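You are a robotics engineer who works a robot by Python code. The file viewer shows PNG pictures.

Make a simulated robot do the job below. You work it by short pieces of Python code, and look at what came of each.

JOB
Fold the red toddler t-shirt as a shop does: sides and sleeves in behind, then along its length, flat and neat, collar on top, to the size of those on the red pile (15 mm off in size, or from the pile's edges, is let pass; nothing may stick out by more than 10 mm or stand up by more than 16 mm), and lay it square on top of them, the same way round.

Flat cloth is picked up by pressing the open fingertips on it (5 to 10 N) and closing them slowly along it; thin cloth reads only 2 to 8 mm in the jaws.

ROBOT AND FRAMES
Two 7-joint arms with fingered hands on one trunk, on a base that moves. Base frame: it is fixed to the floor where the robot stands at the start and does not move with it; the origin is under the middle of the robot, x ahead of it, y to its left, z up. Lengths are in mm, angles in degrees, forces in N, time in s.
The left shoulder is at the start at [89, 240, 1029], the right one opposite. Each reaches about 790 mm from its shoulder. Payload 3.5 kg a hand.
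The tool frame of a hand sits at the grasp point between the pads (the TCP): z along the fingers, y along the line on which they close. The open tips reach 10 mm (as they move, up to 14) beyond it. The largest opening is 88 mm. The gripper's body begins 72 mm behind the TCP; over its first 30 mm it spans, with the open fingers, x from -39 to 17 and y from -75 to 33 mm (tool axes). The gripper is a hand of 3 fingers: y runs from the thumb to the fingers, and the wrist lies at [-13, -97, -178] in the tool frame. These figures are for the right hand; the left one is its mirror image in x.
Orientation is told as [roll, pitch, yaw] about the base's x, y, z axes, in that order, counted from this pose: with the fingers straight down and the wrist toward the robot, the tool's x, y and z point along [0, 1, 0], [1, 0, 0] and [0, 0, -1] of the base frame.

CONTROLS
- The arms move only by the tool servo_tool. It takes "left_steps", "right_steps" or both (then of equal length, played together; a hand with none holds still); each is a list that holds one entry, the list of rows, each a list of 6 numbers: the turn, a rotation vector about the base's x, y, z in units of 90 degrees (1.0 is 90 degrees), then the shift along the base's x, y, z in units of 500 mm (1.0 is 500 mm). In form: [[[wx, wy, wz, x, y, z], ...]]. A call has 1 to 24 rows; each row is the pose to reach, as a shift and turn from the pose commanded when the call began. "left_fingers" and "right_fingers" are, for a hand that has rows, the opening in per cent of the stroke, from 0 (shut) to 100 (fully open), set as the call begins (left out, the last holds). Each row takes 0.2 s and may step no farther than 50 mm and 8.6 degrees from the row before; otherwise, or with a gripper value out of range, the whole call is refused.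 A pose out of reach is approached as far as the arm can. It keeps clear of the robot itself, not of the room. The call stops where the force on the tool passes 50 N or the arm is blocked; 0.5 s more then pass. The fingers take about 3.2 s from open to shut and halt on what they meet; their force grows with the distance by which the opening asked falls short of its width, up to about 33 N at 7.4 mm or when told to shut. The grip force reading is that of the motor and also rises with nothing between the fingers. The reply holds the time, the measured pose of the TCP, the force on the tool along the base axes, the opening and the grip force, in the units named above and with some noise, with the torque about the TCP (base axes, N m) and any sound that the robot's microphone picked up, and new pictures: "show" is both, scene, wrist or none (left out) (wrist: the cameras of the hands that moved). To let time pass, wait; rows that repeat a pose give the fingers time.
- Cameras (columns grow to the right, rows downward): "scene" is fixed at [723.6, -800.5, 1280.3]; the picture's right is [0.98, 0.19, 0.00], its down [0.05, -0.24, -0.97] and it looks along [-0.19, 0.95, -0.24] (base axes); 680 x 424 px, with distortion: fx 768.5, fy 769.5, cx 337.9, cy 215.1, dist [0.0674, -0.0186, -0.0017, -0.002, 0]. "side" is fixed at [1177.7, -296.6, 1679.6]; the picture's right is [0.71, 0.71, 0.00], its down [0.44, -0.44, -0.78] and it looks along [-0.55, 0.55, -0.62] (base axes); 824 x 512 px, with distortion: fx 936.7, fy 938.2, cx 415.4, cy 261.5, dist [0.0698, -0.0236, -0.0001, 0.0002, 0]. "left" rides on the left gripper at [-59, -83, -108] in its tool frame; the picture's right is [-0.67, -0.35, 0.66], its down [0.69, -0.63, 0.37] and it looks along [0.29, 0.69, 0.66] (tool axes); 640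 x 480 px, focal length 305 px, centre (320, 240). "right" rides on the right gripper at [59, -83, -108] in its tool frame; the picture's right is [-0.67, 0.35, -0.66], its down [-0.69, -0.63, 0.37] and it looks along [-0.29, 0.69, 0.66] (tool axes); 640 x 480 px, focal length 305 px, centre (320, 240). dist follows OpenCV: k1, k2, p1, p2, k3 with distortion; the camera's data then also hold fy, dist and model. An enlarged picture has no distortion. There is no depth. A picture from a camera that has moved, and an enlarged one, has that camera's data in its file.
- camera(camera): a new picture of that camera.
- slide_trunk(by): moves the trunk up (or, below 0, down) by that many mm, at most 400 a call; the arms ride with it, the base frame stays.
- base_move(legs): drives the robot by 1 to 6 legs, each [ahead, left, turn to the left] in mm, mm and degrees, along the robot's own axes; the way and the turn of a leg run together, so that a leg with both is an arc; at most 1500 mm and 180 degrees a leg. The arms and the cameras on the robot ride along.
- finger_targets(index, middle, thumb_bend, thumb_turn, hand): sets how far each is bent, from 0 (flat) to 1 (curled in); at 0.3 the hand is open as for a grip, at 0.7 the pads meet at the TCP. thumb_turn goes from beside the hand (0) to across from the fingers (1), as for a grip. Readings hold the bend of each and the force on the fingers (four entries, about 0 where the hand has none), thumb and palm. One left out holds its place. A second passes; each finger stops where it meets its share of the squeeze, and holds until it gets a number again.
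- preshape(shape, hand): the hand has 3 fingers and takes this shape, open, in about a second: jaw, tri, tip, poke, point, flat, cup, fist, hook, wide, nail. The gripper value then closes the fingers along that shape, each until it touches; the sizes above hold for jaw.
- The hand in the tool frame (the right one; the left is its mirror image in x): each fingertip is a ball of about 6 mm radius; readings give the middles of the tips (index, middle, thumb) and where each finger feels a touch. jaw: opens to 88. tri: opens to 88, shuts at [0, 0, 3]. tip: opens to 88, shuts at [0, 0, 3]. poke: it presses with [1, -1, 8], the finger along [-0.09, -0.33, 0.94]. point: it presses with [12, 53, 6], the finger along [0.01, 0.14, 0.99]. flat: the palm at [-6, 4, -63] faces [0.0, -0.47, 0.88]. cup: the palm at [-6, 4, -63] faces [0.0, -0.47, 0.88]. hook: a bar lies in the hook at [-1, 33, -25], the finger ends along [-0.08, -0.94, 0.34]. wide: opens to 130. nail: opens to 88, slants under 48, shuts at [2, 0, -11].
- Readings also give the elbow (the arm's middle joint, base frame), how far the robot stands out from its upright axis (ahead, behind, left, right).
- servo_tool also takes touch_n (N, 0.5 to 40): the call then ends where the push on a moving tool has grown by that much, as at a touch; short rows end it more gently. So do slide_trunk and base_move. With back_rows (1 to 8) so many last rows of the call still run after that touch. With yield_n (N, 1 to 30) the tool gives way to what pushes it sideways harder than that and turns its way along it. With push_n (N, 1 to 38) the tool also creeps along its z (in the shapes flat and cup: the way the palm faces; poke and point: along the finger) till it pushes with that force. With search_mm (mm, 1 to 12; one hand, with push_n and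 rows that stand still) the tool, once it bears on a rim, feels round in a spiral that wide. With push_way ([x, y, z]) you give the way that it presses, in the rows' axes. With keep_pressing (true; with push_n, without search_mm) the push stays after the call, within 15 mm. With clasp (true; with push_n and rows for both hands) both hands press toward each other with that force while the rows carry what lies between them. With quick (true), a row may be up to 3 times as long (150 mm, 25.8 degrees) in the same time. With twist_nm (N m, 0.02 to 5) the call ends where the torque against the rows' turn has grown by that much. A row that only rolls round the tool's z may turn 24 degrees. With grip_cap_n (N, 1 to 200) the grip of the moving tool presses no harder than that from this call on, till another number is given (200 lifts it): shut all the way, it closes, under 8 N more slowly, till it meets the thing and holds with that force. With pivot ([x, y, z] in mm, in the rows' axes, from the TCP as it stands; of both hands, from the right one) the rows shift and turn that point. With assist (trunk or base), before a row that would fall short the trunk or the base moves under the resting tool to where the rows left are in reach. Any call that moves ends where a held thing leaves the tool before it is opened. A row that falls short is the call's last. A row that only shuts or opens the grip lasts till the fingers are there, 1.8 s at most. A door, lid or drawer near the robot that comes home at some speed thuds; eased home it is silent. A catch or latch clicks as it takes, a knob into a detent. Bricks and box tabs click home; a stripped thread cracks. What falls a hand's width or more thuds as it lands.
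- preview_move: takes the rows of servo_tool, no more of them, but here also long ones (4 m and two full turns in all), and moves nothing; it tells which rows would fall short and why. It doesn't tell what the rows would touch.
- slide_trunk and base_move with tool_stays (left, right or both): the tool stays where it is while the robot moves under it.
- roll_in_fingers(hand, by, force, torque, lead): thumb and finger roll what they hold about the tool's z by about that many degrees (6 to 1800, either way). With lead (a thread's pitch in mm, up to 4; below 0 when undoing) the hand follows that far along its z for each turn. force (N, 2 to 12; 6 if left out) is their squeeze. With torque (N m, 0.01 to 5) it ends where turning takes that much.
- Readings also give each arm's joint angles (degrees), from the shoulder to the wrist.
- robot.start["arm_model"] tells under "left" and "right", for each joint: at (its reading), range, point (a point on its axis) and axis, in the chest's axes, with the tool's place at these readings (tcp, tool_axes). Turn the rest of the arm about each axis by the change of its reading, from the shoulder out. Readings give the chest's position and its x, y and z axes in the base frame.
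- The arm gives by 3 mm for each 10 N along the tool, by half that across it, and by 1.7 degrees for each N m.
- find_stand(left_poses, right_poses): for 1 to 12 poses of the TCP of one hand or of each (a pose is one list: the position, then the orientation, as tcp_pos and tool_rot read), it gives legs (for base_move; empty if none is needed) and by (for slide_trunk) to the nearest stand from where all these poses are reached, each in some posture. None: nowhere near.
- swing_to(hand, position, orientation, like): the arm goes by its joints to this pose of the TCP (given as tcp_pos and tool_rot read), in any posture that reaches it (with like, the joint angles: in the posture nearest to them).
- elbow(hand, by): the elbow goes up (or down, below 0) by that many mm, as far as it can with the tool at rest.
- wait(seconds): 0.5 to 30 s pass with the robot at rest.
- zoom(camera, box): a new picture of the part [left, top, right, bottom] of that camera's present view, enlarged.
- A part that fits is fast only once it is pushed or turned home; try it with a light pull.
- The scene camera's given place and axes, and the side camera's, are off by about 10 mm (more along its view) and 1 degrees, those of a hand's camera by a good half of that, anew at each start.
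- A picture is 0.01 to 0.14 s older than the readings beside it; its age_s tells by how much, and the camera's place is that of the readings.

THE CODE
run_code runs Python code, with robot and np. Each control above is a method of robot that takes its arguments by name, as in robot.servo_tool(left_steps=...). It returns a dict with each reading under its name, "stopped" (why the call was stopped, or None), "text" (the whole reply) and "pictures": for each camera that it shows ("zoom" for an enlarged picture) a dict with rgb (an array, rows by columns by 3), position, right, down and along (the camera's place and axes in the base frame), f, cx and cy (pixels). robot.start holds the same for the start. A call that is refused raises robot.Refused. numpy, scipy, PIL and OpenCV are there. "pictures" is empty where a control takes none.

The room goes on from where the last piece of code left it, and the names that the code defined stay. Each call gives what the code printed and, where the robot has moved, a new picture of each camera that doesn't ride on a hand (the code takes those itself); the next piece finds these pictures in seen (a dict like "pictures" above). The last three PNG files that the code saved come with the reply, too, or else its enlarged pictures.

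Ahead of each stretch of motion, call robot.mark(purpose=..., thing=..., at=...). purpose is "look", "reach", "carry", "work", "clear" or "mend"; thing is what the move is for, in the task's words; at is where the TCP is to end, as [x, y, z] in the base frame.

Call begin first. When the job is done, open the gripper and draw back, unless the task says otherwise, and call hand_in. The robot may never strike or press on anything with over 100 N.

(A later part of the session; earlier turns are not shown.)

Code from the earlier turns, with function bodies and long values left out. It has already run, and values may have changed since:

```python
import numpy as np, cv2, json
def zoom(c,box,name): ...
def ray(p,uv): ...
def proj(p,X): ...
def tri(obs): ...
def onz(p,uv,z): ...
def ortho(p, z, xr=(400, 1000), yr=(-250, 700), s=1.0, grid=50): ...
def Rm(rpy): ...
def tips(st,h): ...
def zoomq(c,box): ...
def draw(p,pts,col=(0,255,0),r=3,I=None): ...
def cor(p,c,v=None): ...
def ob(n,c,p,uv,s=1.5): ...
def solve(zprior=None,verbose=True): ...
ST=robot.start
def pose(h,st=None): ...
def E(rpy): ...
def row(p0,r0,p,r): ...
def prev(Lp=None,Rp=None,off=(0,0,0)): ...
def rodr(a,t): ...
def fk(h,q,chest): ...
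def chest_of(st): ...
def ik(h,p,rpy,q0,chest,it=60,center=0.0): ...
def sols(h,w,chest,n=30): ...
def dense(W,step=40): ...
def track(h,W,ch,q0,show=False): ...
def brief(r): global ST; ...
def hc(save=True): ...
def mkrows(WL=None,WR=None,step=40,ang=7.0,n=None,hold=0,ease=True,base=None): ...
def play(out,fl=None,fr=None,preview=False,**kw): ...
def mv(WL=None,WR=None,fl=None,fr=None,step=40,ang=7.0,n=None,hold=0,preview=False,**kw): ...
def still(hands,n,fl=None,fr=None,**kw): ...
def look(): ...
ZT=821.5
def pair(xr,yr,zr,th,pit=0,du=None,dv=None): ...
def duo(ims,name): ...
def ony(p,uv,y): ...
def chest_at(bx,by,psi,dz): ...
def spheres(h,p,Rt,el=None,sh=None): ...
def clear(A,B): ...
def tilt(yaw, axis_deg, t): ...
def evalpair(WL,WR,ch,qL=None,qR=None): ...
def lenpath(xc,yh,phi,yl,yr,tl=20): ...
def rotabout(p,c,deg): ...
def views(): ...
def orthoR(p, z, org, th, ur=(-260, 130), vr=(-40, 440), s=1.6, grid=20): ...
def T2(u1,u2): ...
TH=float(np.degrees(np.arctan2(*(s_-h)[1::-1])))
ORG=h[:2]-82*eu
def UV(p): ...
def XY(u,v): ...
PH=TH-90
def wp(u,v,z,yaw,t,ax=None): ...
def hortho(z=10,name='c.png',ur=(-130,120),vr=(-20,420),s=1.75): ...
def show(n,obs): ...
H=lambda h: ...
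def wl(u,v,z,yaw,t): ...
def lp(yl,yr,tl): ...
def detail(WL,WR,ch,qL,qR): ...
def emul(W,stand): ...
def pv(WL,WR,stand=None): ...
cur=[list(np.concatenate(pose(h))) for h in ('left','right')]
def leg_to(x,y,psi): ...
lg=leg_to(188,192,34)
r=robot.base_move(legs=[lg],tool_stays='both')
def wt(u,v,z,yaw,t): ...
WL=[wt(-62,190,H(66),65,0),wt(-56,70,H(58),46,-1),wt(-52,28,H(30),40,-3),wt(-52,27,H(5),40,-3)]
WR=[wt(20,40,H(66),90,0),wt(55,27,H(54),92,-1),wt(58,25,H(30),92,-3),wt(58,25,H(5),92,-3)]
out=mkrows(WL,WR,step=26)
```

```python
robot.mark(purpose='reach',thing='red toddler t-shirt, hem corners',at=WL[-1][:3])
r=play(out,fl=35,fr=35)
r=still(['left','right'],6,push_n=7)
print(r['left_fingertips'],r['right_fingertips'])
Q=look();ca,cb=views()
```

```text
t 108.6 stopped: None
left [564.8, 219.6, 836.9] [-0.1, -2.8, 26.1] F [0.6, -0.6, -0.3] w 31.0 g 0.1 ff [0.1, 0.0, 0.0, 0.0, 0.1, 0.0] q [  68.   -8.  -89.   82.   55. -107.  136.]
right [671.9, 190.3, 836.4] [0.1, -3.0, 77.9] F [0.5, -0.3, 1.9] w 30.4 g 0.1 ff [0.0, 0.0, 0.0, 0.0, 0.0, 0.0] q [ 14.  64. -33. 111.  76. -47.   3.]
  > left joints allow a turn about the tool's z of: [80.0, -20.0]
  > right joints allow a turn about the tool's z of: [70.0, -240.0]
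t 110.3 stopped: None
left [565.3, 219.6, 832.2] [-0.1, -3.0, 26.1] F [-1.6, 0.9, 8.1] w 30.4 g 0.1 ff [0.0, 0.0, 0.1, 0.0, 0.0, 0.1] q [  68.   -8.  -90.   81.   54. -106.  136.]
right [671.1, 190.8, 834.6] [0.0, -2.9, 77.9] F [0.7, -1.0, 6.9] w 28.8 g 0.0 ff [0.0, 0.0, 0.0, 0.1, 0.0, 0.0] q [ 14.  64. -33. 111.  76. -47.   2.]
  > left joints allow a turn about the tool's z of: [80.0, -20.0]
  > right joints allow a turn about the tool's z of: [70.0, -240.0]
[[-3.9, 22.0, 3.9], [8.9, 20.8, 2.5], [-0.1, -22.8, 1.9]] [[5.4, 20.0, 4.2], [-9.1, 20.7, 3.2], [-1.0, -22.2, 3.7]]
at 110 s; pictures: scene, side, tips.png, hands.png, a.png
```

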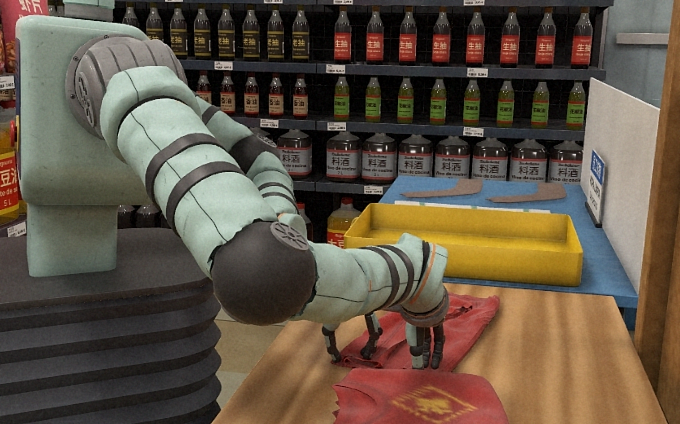

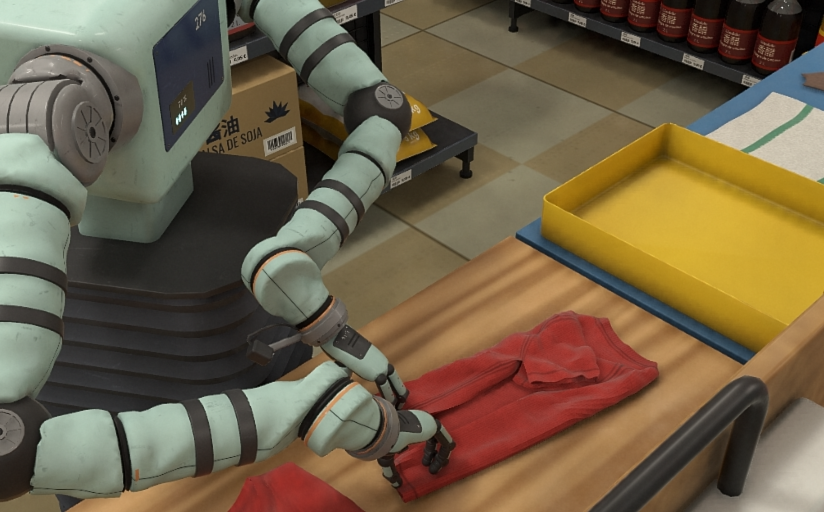

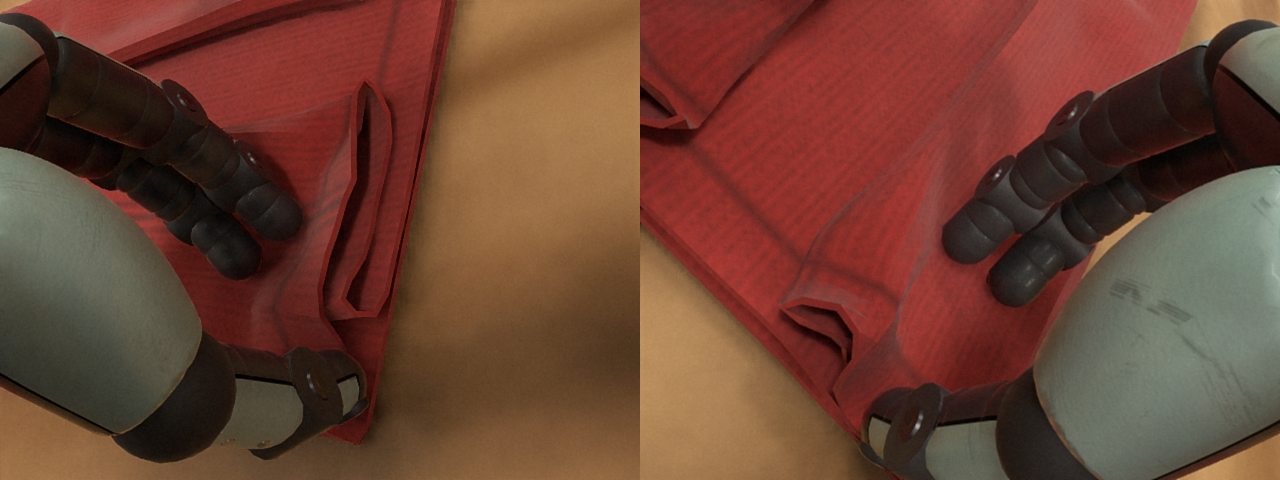

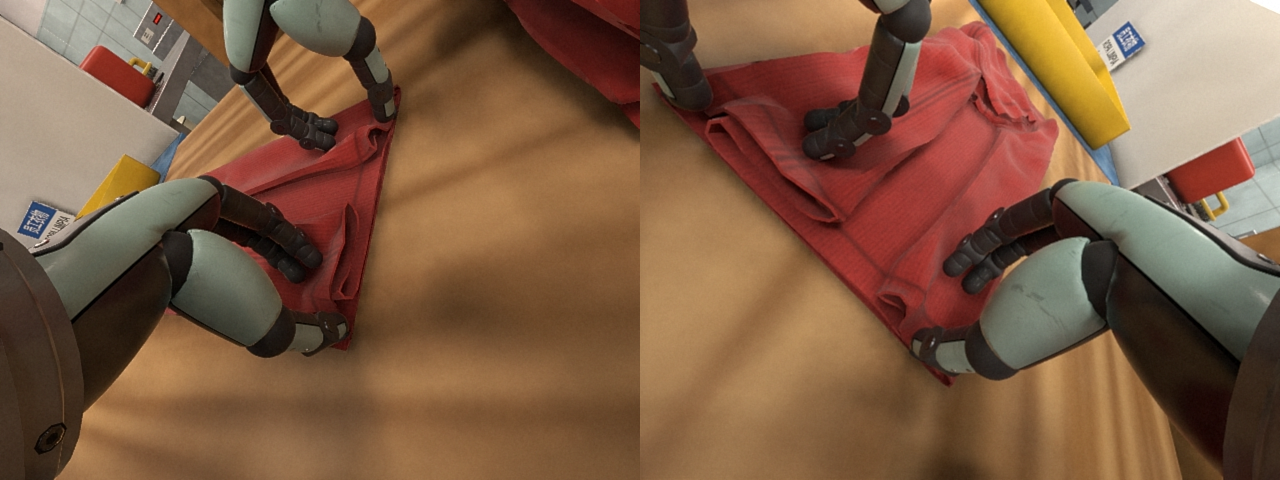

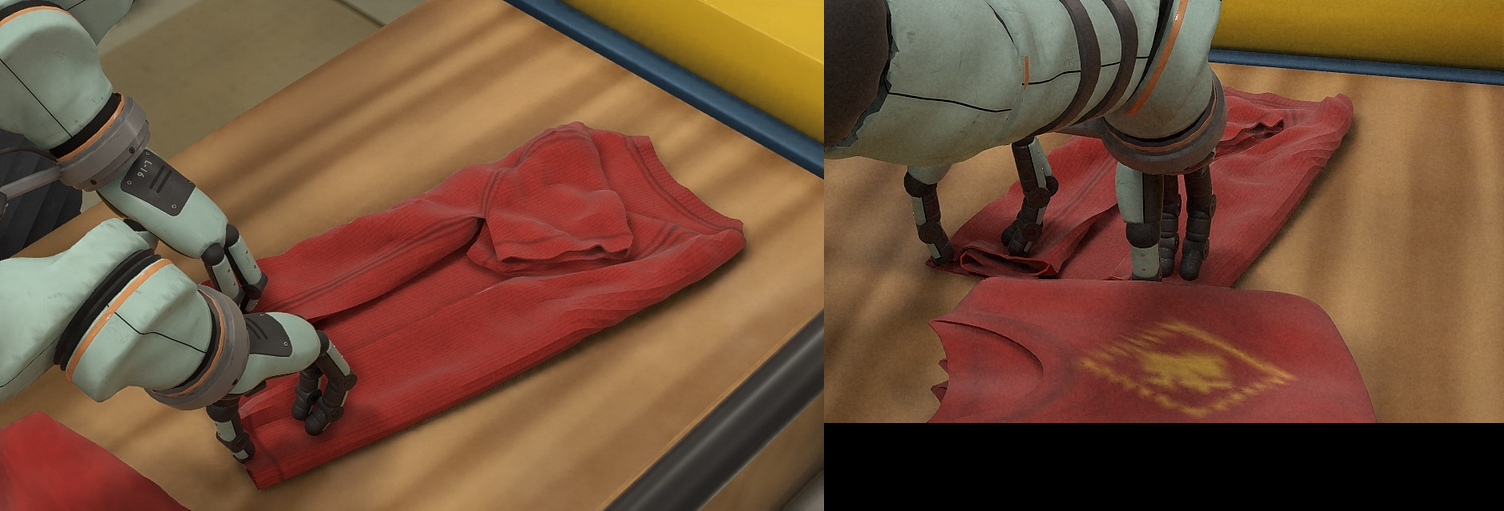

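```python
robot.mark(purpose='work',thing='red toddler t-shirt, pinch the hem corners',at=wl(-46,27,832,0,0)[:3])
pl=pose('left')[0];pr=pose('right')[0];ul,vl=UV(pl);ur_,vr_=UV(pr)
BL=[wt(ul+d,vl,pl[2],40,t) for d,t in [(0,0),(1,0.5),(3,0.5),(5,0.5),(6,0.5),(6,0.5),(6,0.5)]]
BR=[wt(ur_,vr_,pr[2],92,t) for t in [0,0.5,0.5,0.5,0.5,0.5,0.5]]
r=play({'left':np.array(BL),'right':np.array(BR)},fl=0,fr=0,push_n=7,grip_cap_n=15)
print(r['left_fingertips'],r['right_fingertips'])
Q=look();ca,cb=views()
```

```text
t 112.2 stopped: None
left [571.3, 219.2, 833.7] [0.1, 0.2, 26.1] F [0.7, 0.4, 6.9] w 0.0 g 15.1 ff [0.1, 0.1, 0.1, 0.0, 0.1, 0.0] q [  68.   -8.  -88.   78.   56. -104.  132.]
right [671.4, 191.1, 834.8] [0.1, 0.4, 78.2] F [0.3, 1.5, 7.3] w 0.0 g 15.6 ff [0.0, 0.0, 0.0, 0.0, 0.1, 0.1] q [ 17.  64. -35. 110.  77. -51.   6.]
  > left joints allow a turn about the tool's z of: [70.0, -10.0]
  > right joints allow a turn about the tool's z of: [70.0, -240.0]
[[-5.9, 3.8, 4.4], [9.2, 2.3, 4.3], [0.1, -7.9, 4.0]] [[7.0, 1.5, 3.2], [-9.6, 2.8, 2.9], [0.4, -11.7, 3.8]]
at 113 s; pictures: scene, side, tips.png, hands.png, a.png
```

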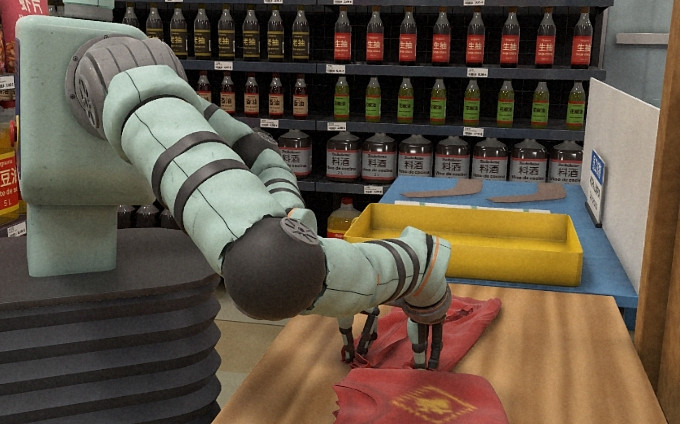

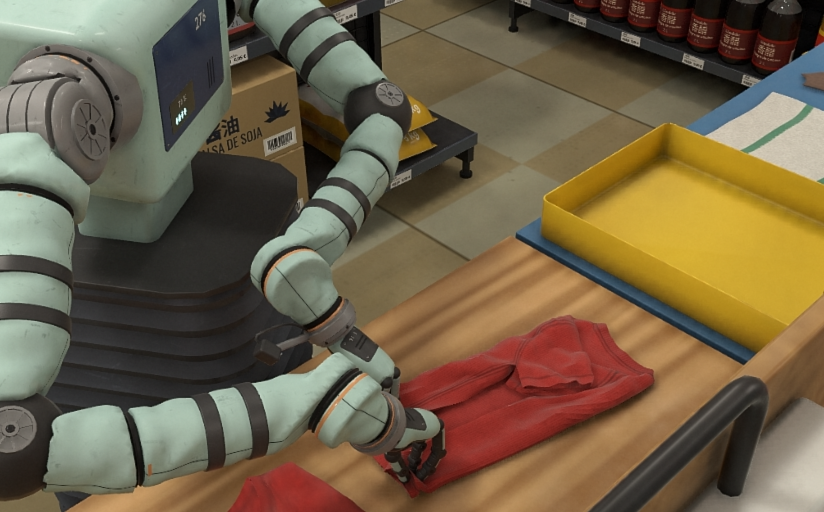

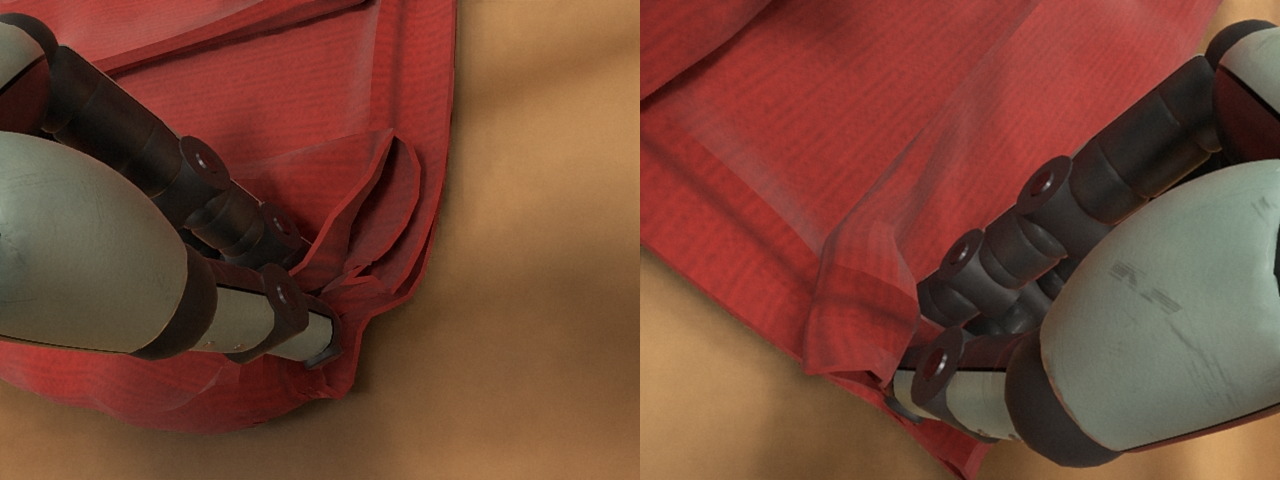

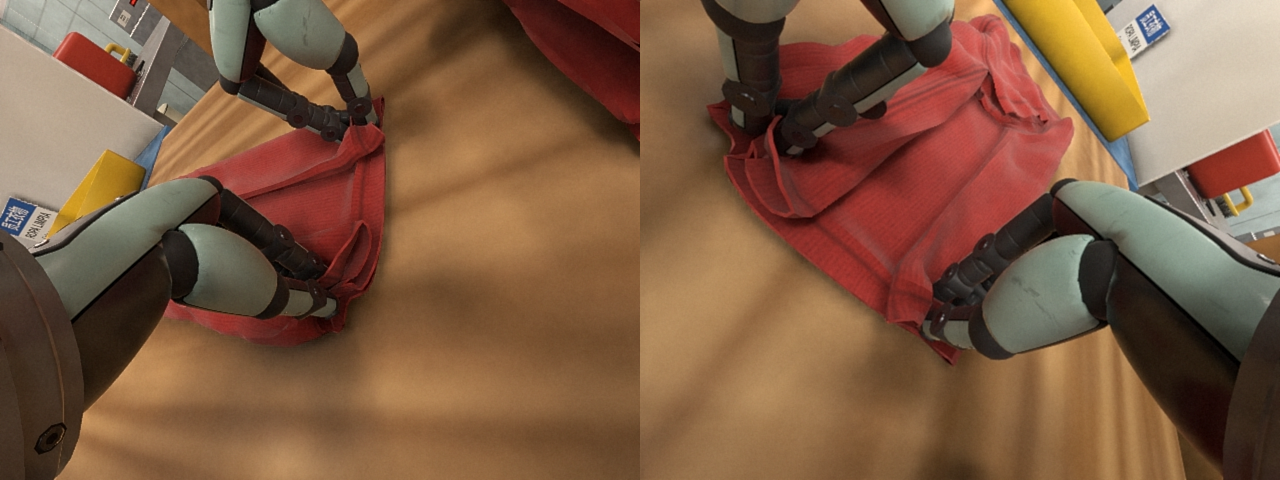

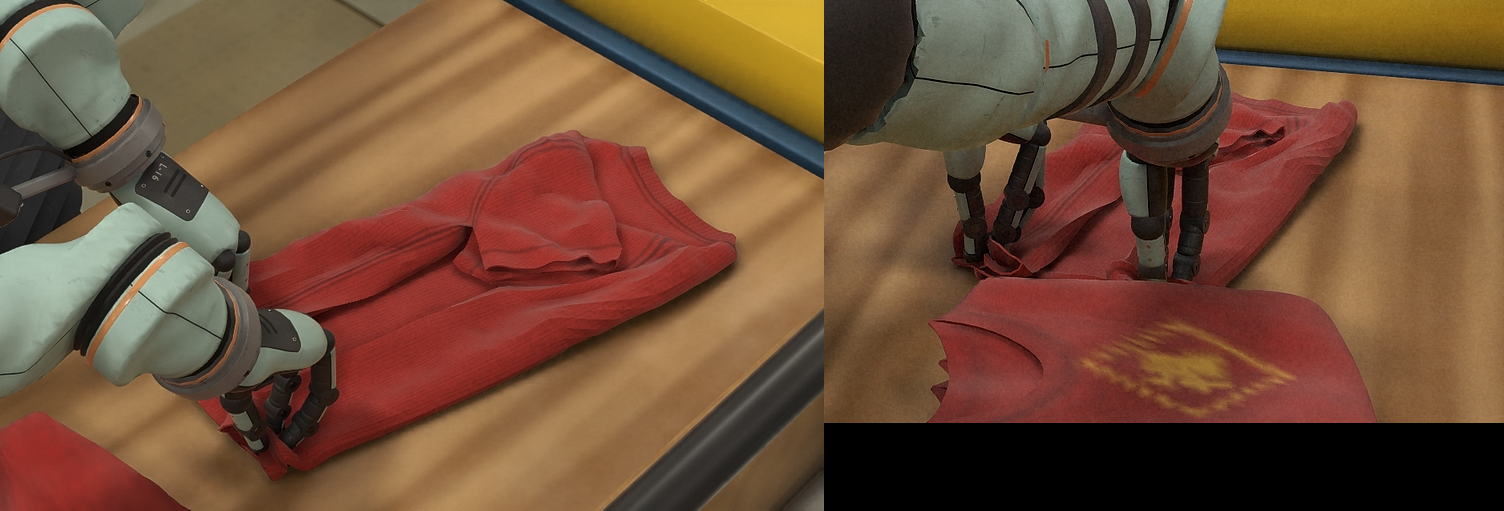

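```python
ul=UV(pose('left')[0])[0];ur_=UV(pose('right')[0])[0];print(ul,ur_)
A=[(32,16,0),(52,46,-4),(100,102,-4),(150,143,0),(185,155,3)]
WL=[wl(ul-1,v+1,H(h),40,t) for v,h,t in A];WR=[wl(ur_,v-1,H(h),92,t) for v,h,t in A]
A2=[(250,128,8),(305,66,10)]
pv(WL+[wl(ul,v,H(h),40,t) for v,h,t in A2],WR+[wl(ur_,v,H(h),92,t) for v,h,t in A2])
robot.mark(purpose='work',thing='red toddler t-shirt, fold along its length',at=WL[-1][:3])
r=mv(WL,WR,step=18)
print(r['left_fingertips'],r['right_fingertips'])
Q=look();ca,cb=views()
```

```text
-46.5 57.4
['every row is in reach']
t 116.5 stopped: None
left [609.3, 372.2, 984.3] [-2.1, 2.0, 25.8] F [0.5, -0.6, 1.5] w 0.0 g 14.9 ff [0.0, 0.1, 0.1, 0.0, 0.1, 0.1] q [  81.   20.  -72.   98.   76. -104.  118.]
right [710.0, 344.7, 984.0] [-0.1, 2.9, 78.3] F [1.0, 0.2, 1.3] w 0.0 g 15.2 ff [0.0, 0.1, 0.0, 0.0, 0.1, 0.0] q [ 54.  53. -43. 100.  91. -78.  28.]
  > left joints allow a turn about the tool's z of: [150.0, -60.0]
  > right joints allow a turn about the tool's z of: [80.0, -100.0]
[[-5.9, 3.8, 4.4], [5.7, 2.4, 3.7], [0.1, -7.9, 4.0]] [[5.0, 1.6, 2.4], [-8.3, 2.1, 2.2], [-0.8, -12.3, 3.7]]
at 117 s; pictures: scene, side, tips.png, hands.png, a.png
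```

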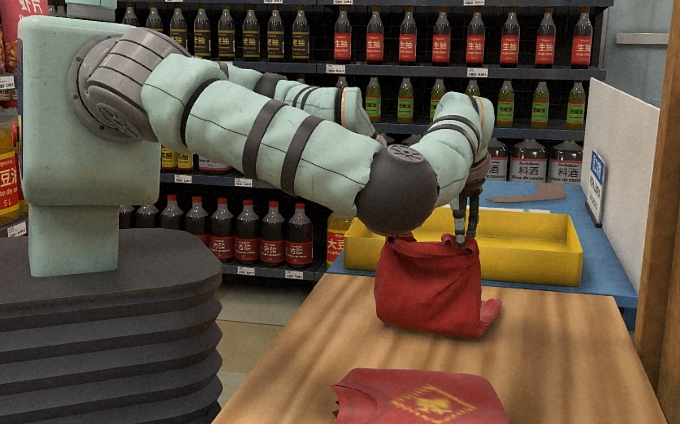

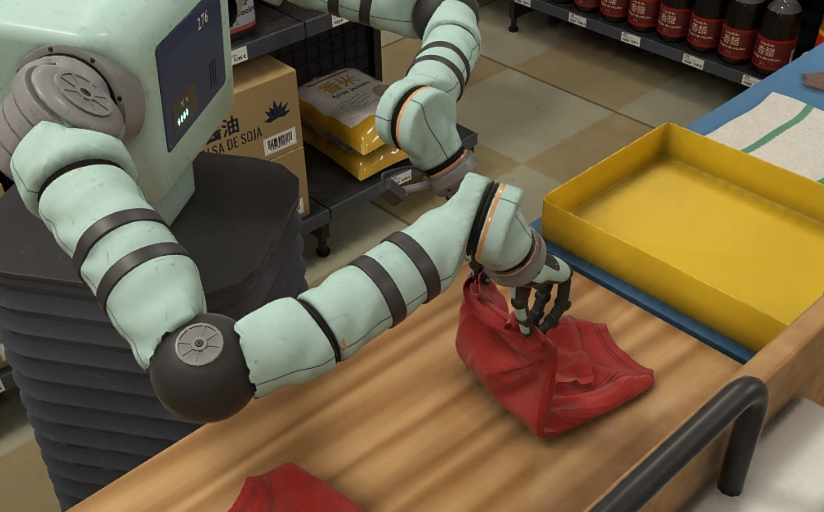

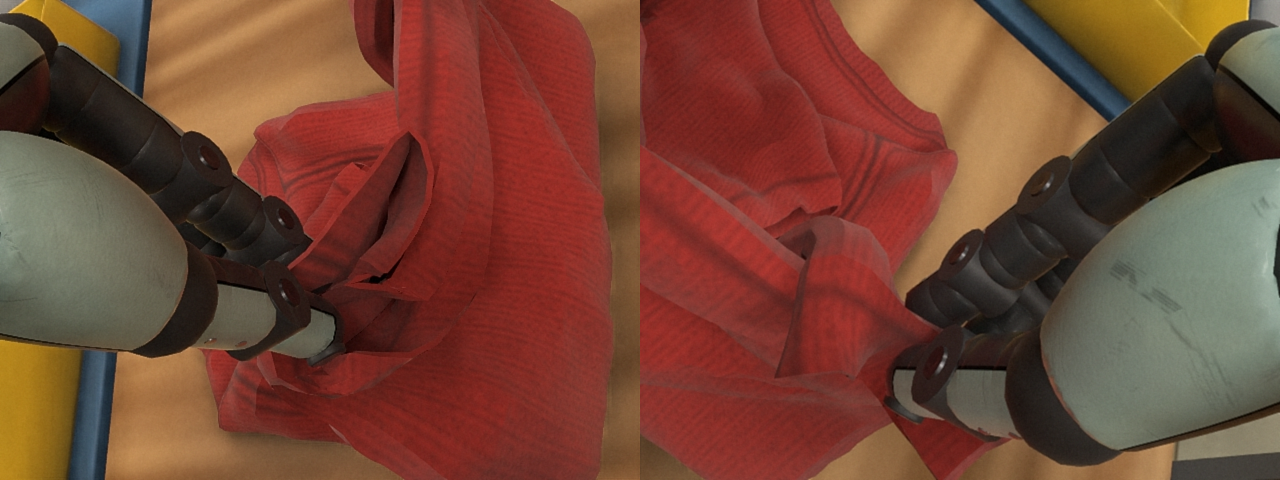

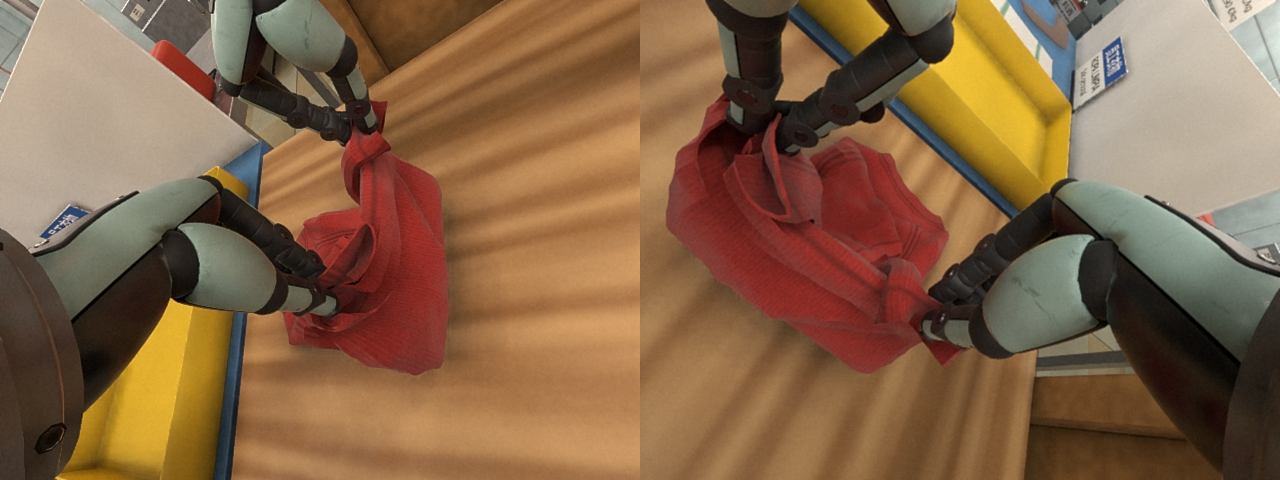

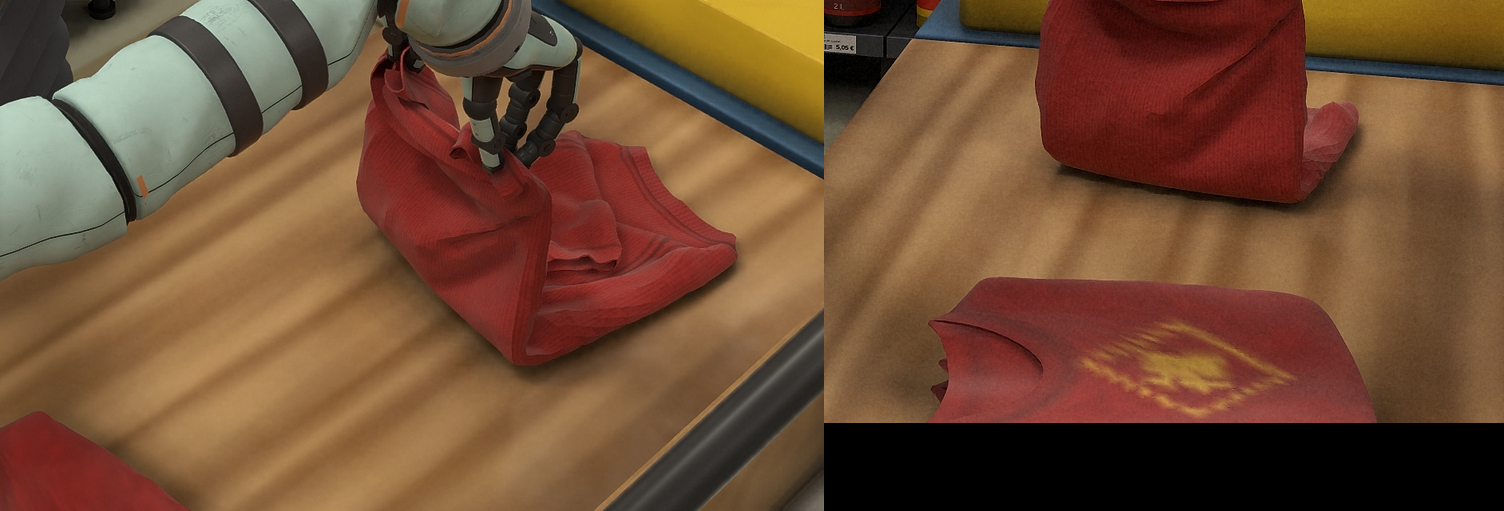

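```python
zb=zoomq('side',[430,260,690,445]);zc=zoomq('scene',[350,215,530,345]);duo([zb['rgb'],zc['rgb']],'b.png');zb=cor(zb,'side');zc=cor(zc,'scene')
a=zoomq('left',[250,80,490,390]);b=zoomq('right',[10,80,350,390]);duo([a['rgb'],b['rgb']],'a.png')
duo([orthoR(cor(Q['left'],'left'),ZT+8,ORG,TH,ur=(-130,120),vr=(100,420),s=1.5),orthoR(cor(Q['right'],'right'),ZT+8,ORG,TH,ur=(-130,120),vr=(100,420),s=1.5),orthoR(zb,ZT+8,ORG,TH,ur=(-130,120),vr=(100,420),s=1.5)],'c.png')
```

```text
at 117 s; pictures: b.png, a.png, c.png
```

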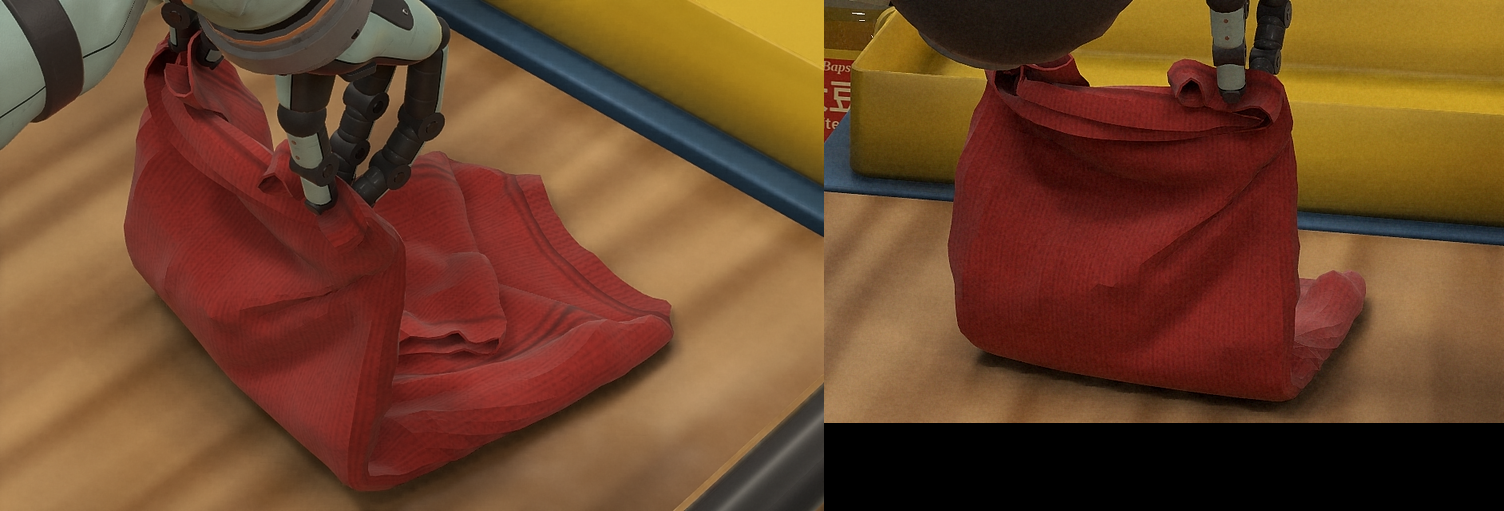

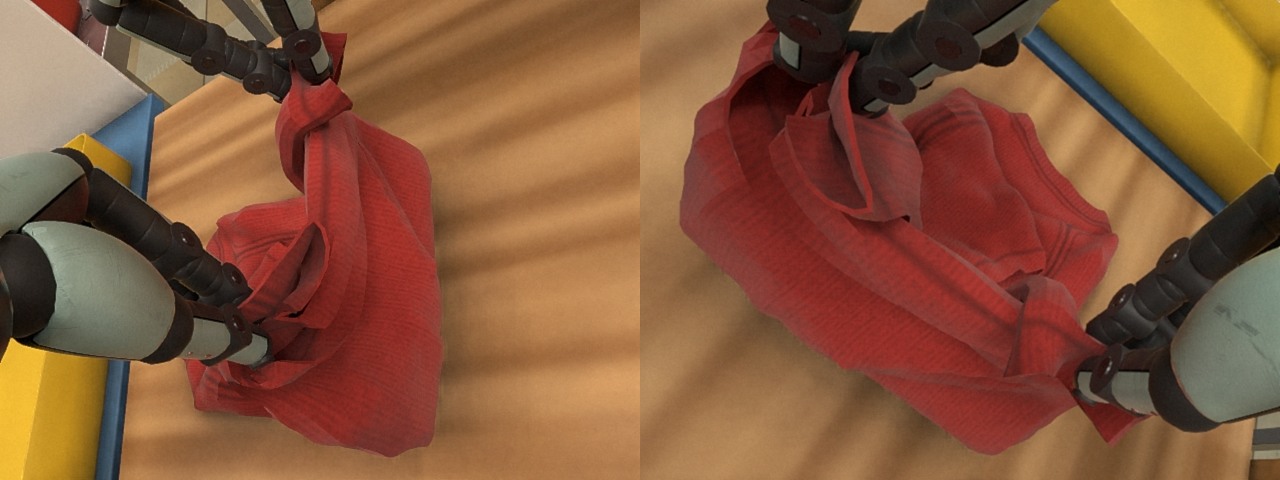

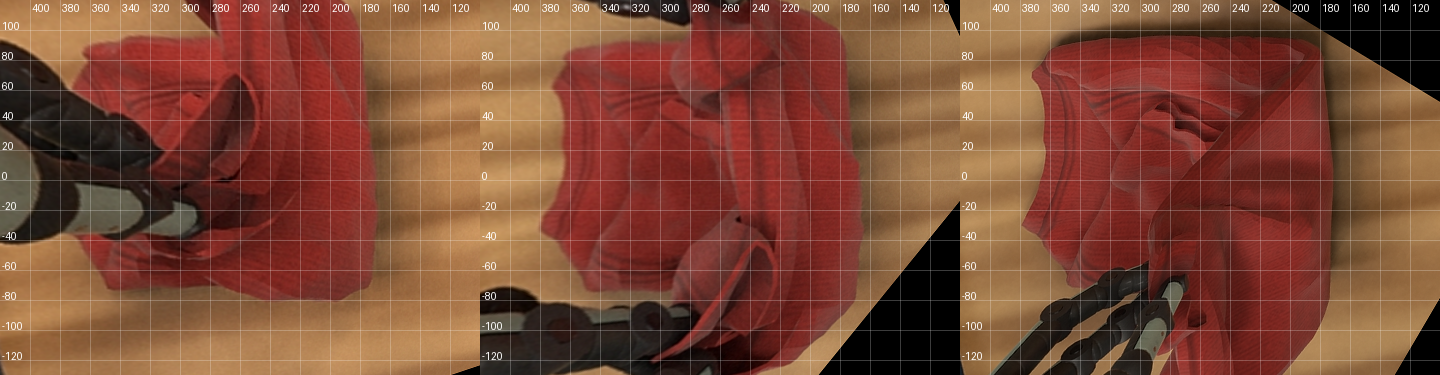

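```python
A=[(222,146,6,0.3),(262,116,9,0.7),(299,68,11,1)]
WL=[wl(-47.5-0.5*k,v,H(h),40,t) for v,h,t,k in A];WR=[wl(57.4+9*k,v+1,H(h),92,t) for v,h,t,k in A]
pv(WL,WR);print(evalpair(WL,WR,chest_of(ST),ST['left_joint angles'],ST['right_joint angles']))
robot.mark(purpose='work',thing='red toddler t-shirt, fold along its length',at=WL[-1][:3])
r=mv(WL,WR,step=16)
Q=look()
def views2():
    zb=zoomq('side',[450,270,690,445]);zc=zoomq('scene',[350,240,530,352]);duo([zb['rgb'],zc['rgb']],'a.png');return cor(zb,'side'),cor(zc,'scene')
def tri3(z=10):
    duo([orthoR(p,ZT+z,ORG,TH,ur=(-130,130),vr=(130,420),s=1.7) for p in (cor(Q['left'],'left'),cor(Q['right'],'right'),zb)],'c.png')
zb,zc=views2();tri3()
```

```text
['every row is in reach']
(0, 47, 25)
t 120.4 stopped: None
left [633.8, 481.8, 899.2] [-8.7, 7.2, 25.5] F [0.5, -1.6, 0.5] w 0.0 g 14.6 ff [0.0, 0.0, 0.1, 0.1, 0.0, 0.0] q [ 68.  28. -68.  83.  67. -77.  89.]
right [746.7, 456.6, 899.8] [0.5, 11.1, 78.0] F [0.4, 0.1, 0.0] w 0.0 g 15.0 ff [0.1, 0.1, 0.0, 0.1, 0.0, 0.0] q [ 67.  25. -50.  52.  87. -75.  10.]
  > left joints allow a turn about the tool's z of: [90.0, -60.0]
  > right joints allow a turn about the tool's z of: [90.0, -20.0]
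at 120 s; pictures: scene, side, hands.png, a.png, c.png
```

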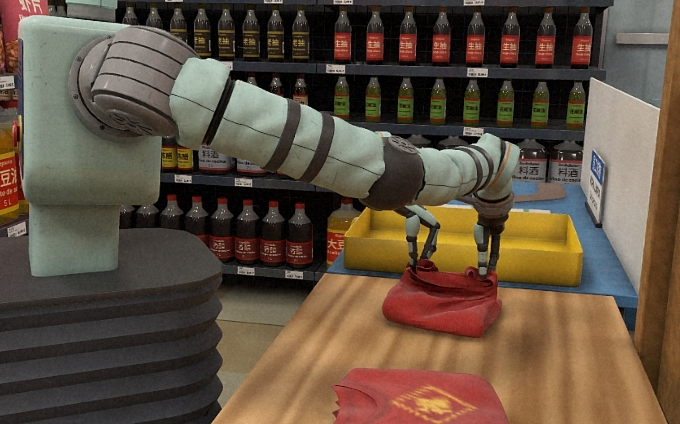

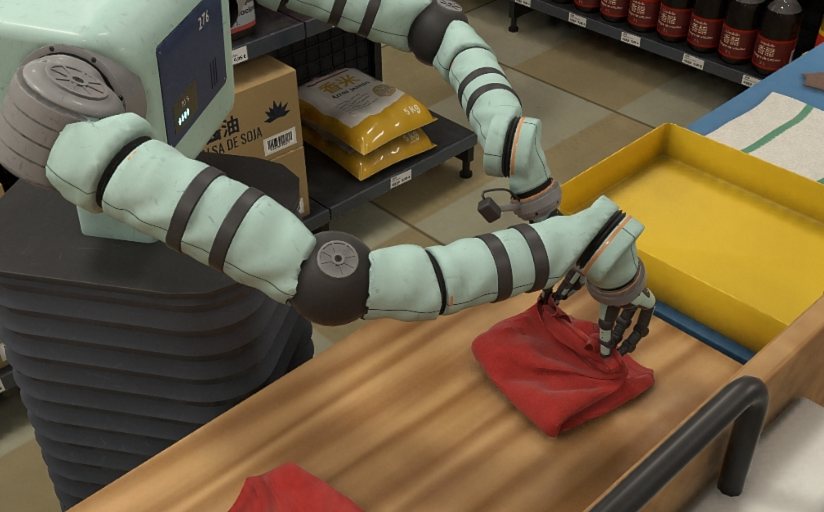

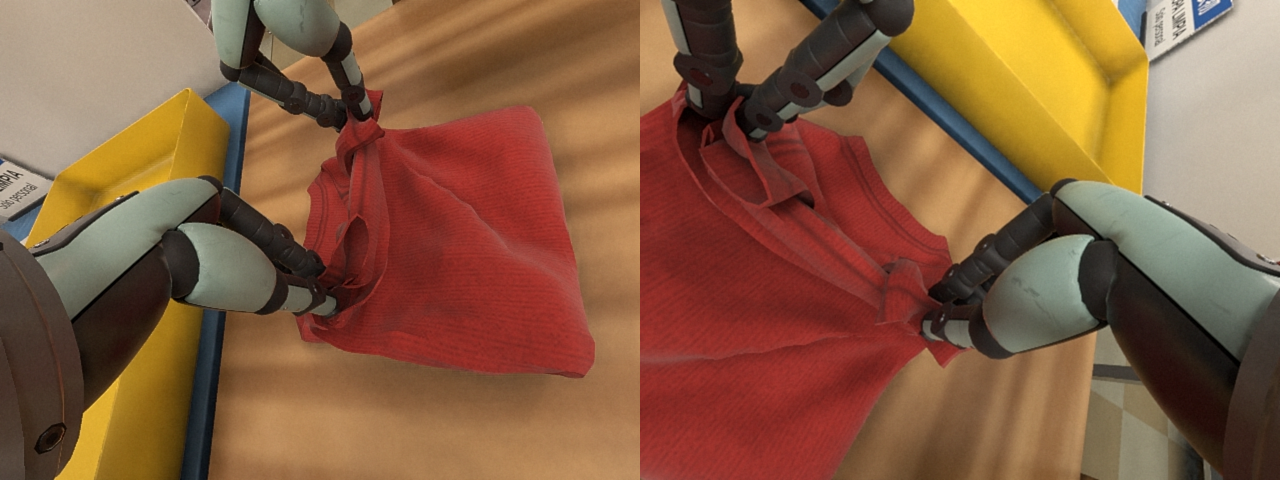

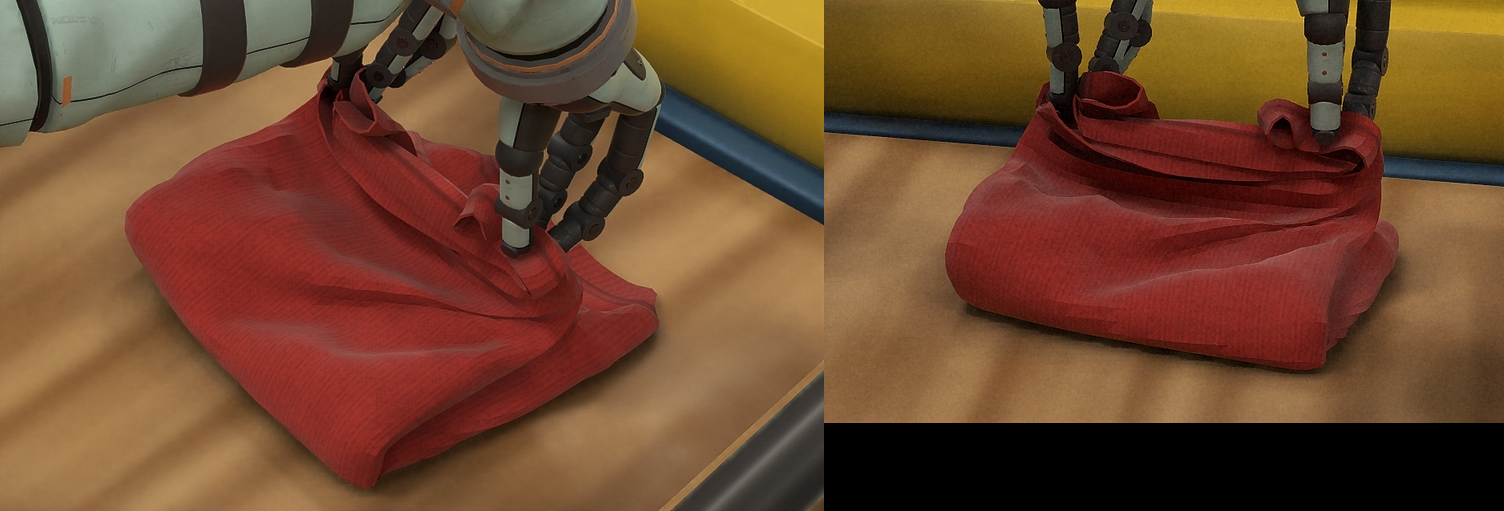

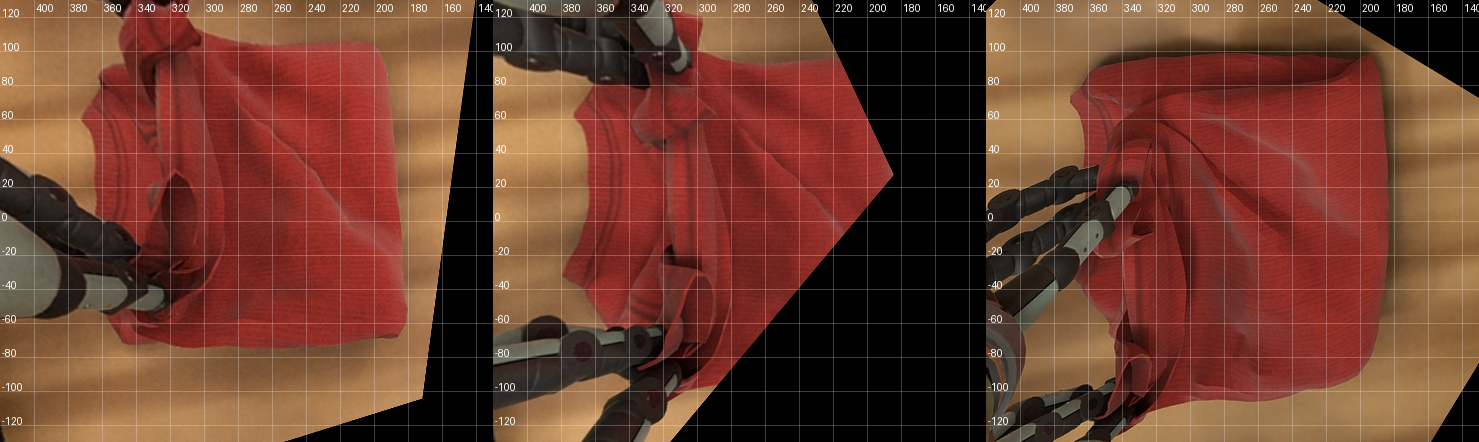

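```python
robot.mark(purpose='work',thing='red toddler t-shirt, lay the hem on the shoulders',at=wl(-48,300,H(60),0,0)[:3])
r=mv([wl(-49,299,H(60),40,17)],[wl(67,294,H(60),92,17)],n=3)
robot.mark(purpose='clear',thing='red toddler t-shirt',at=wl(-48,305,H(85),0,0)[:3])
A=[(1,60,17),(4,60,17),(8,60,17),(12,61,16),(15,63,14),(15,68,11),(12,75,8),(9,80,6)]
r=play({'left':np.array([wl(-49,299+d,H(h),40,t) for d,h,t in A]),'right':np.array([wl(67,294+d,H(h),92,t) for d,h,t in A])},fl=35,fr=35)
Q=look();zb,zc=views2();tri3(15)
```

```text
t 121.6 stopped: None
left [634.4, 482.3, 892.0] [-13.2, 10.9, 24.7] F [0.4, -0.9, 1.4] w 0.0 g 15.1 ff [0.1, 0.1, 0.0, 0.0, 0.0, 0.0] q [ 67.  28. -66.  80.  72. -73.  83.]
right [745.2, 450.0, 891.0] [0.2, 16.8, 78.0] F [0.1, 2.0, -0.6] w 0.0 g 14.8 ff [0.0, 0.0, 0.0, 0.1, 0.0, 0.0] q [ 70.  22. -52.  46.  89. -79.  10.]
  > left joints allow a turn about the tool's z of: [80.0, -60.0]
  > right joints allow a turn about the tool's z of: [80.0, -10.0]
t 123.7 stopped: None
left [636.7, 490.5, 911.3] [-4.7, 3.7, 26.2] F [1.1, -0.7, 1.6] w 31.4 g 0.1 ff [0.0, 0.0, 0.1, 0.0, 0.1, 0.0] q [ 70.  28. -70.  85.  65. -80.  92.]
right [748.0, 457.6, 912.0] [0.4, 6.1, 78.0] F [0.2, 0.4, 0.4] w 30.1 g 0.0 ff [0.1, 0.0, 0.0, 0.0, 0.0, 0.0] q [ 65.  28. -49.  59.  86. -71.  10.]
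  > left joints allow a turn about the tool's z of: [100.0, -70.0]
  > right joints allow a turn about the tool's z of: [100.0, -30.0]
at 124 s; pictures: scene, side, hands.png, a.png, c.png
```

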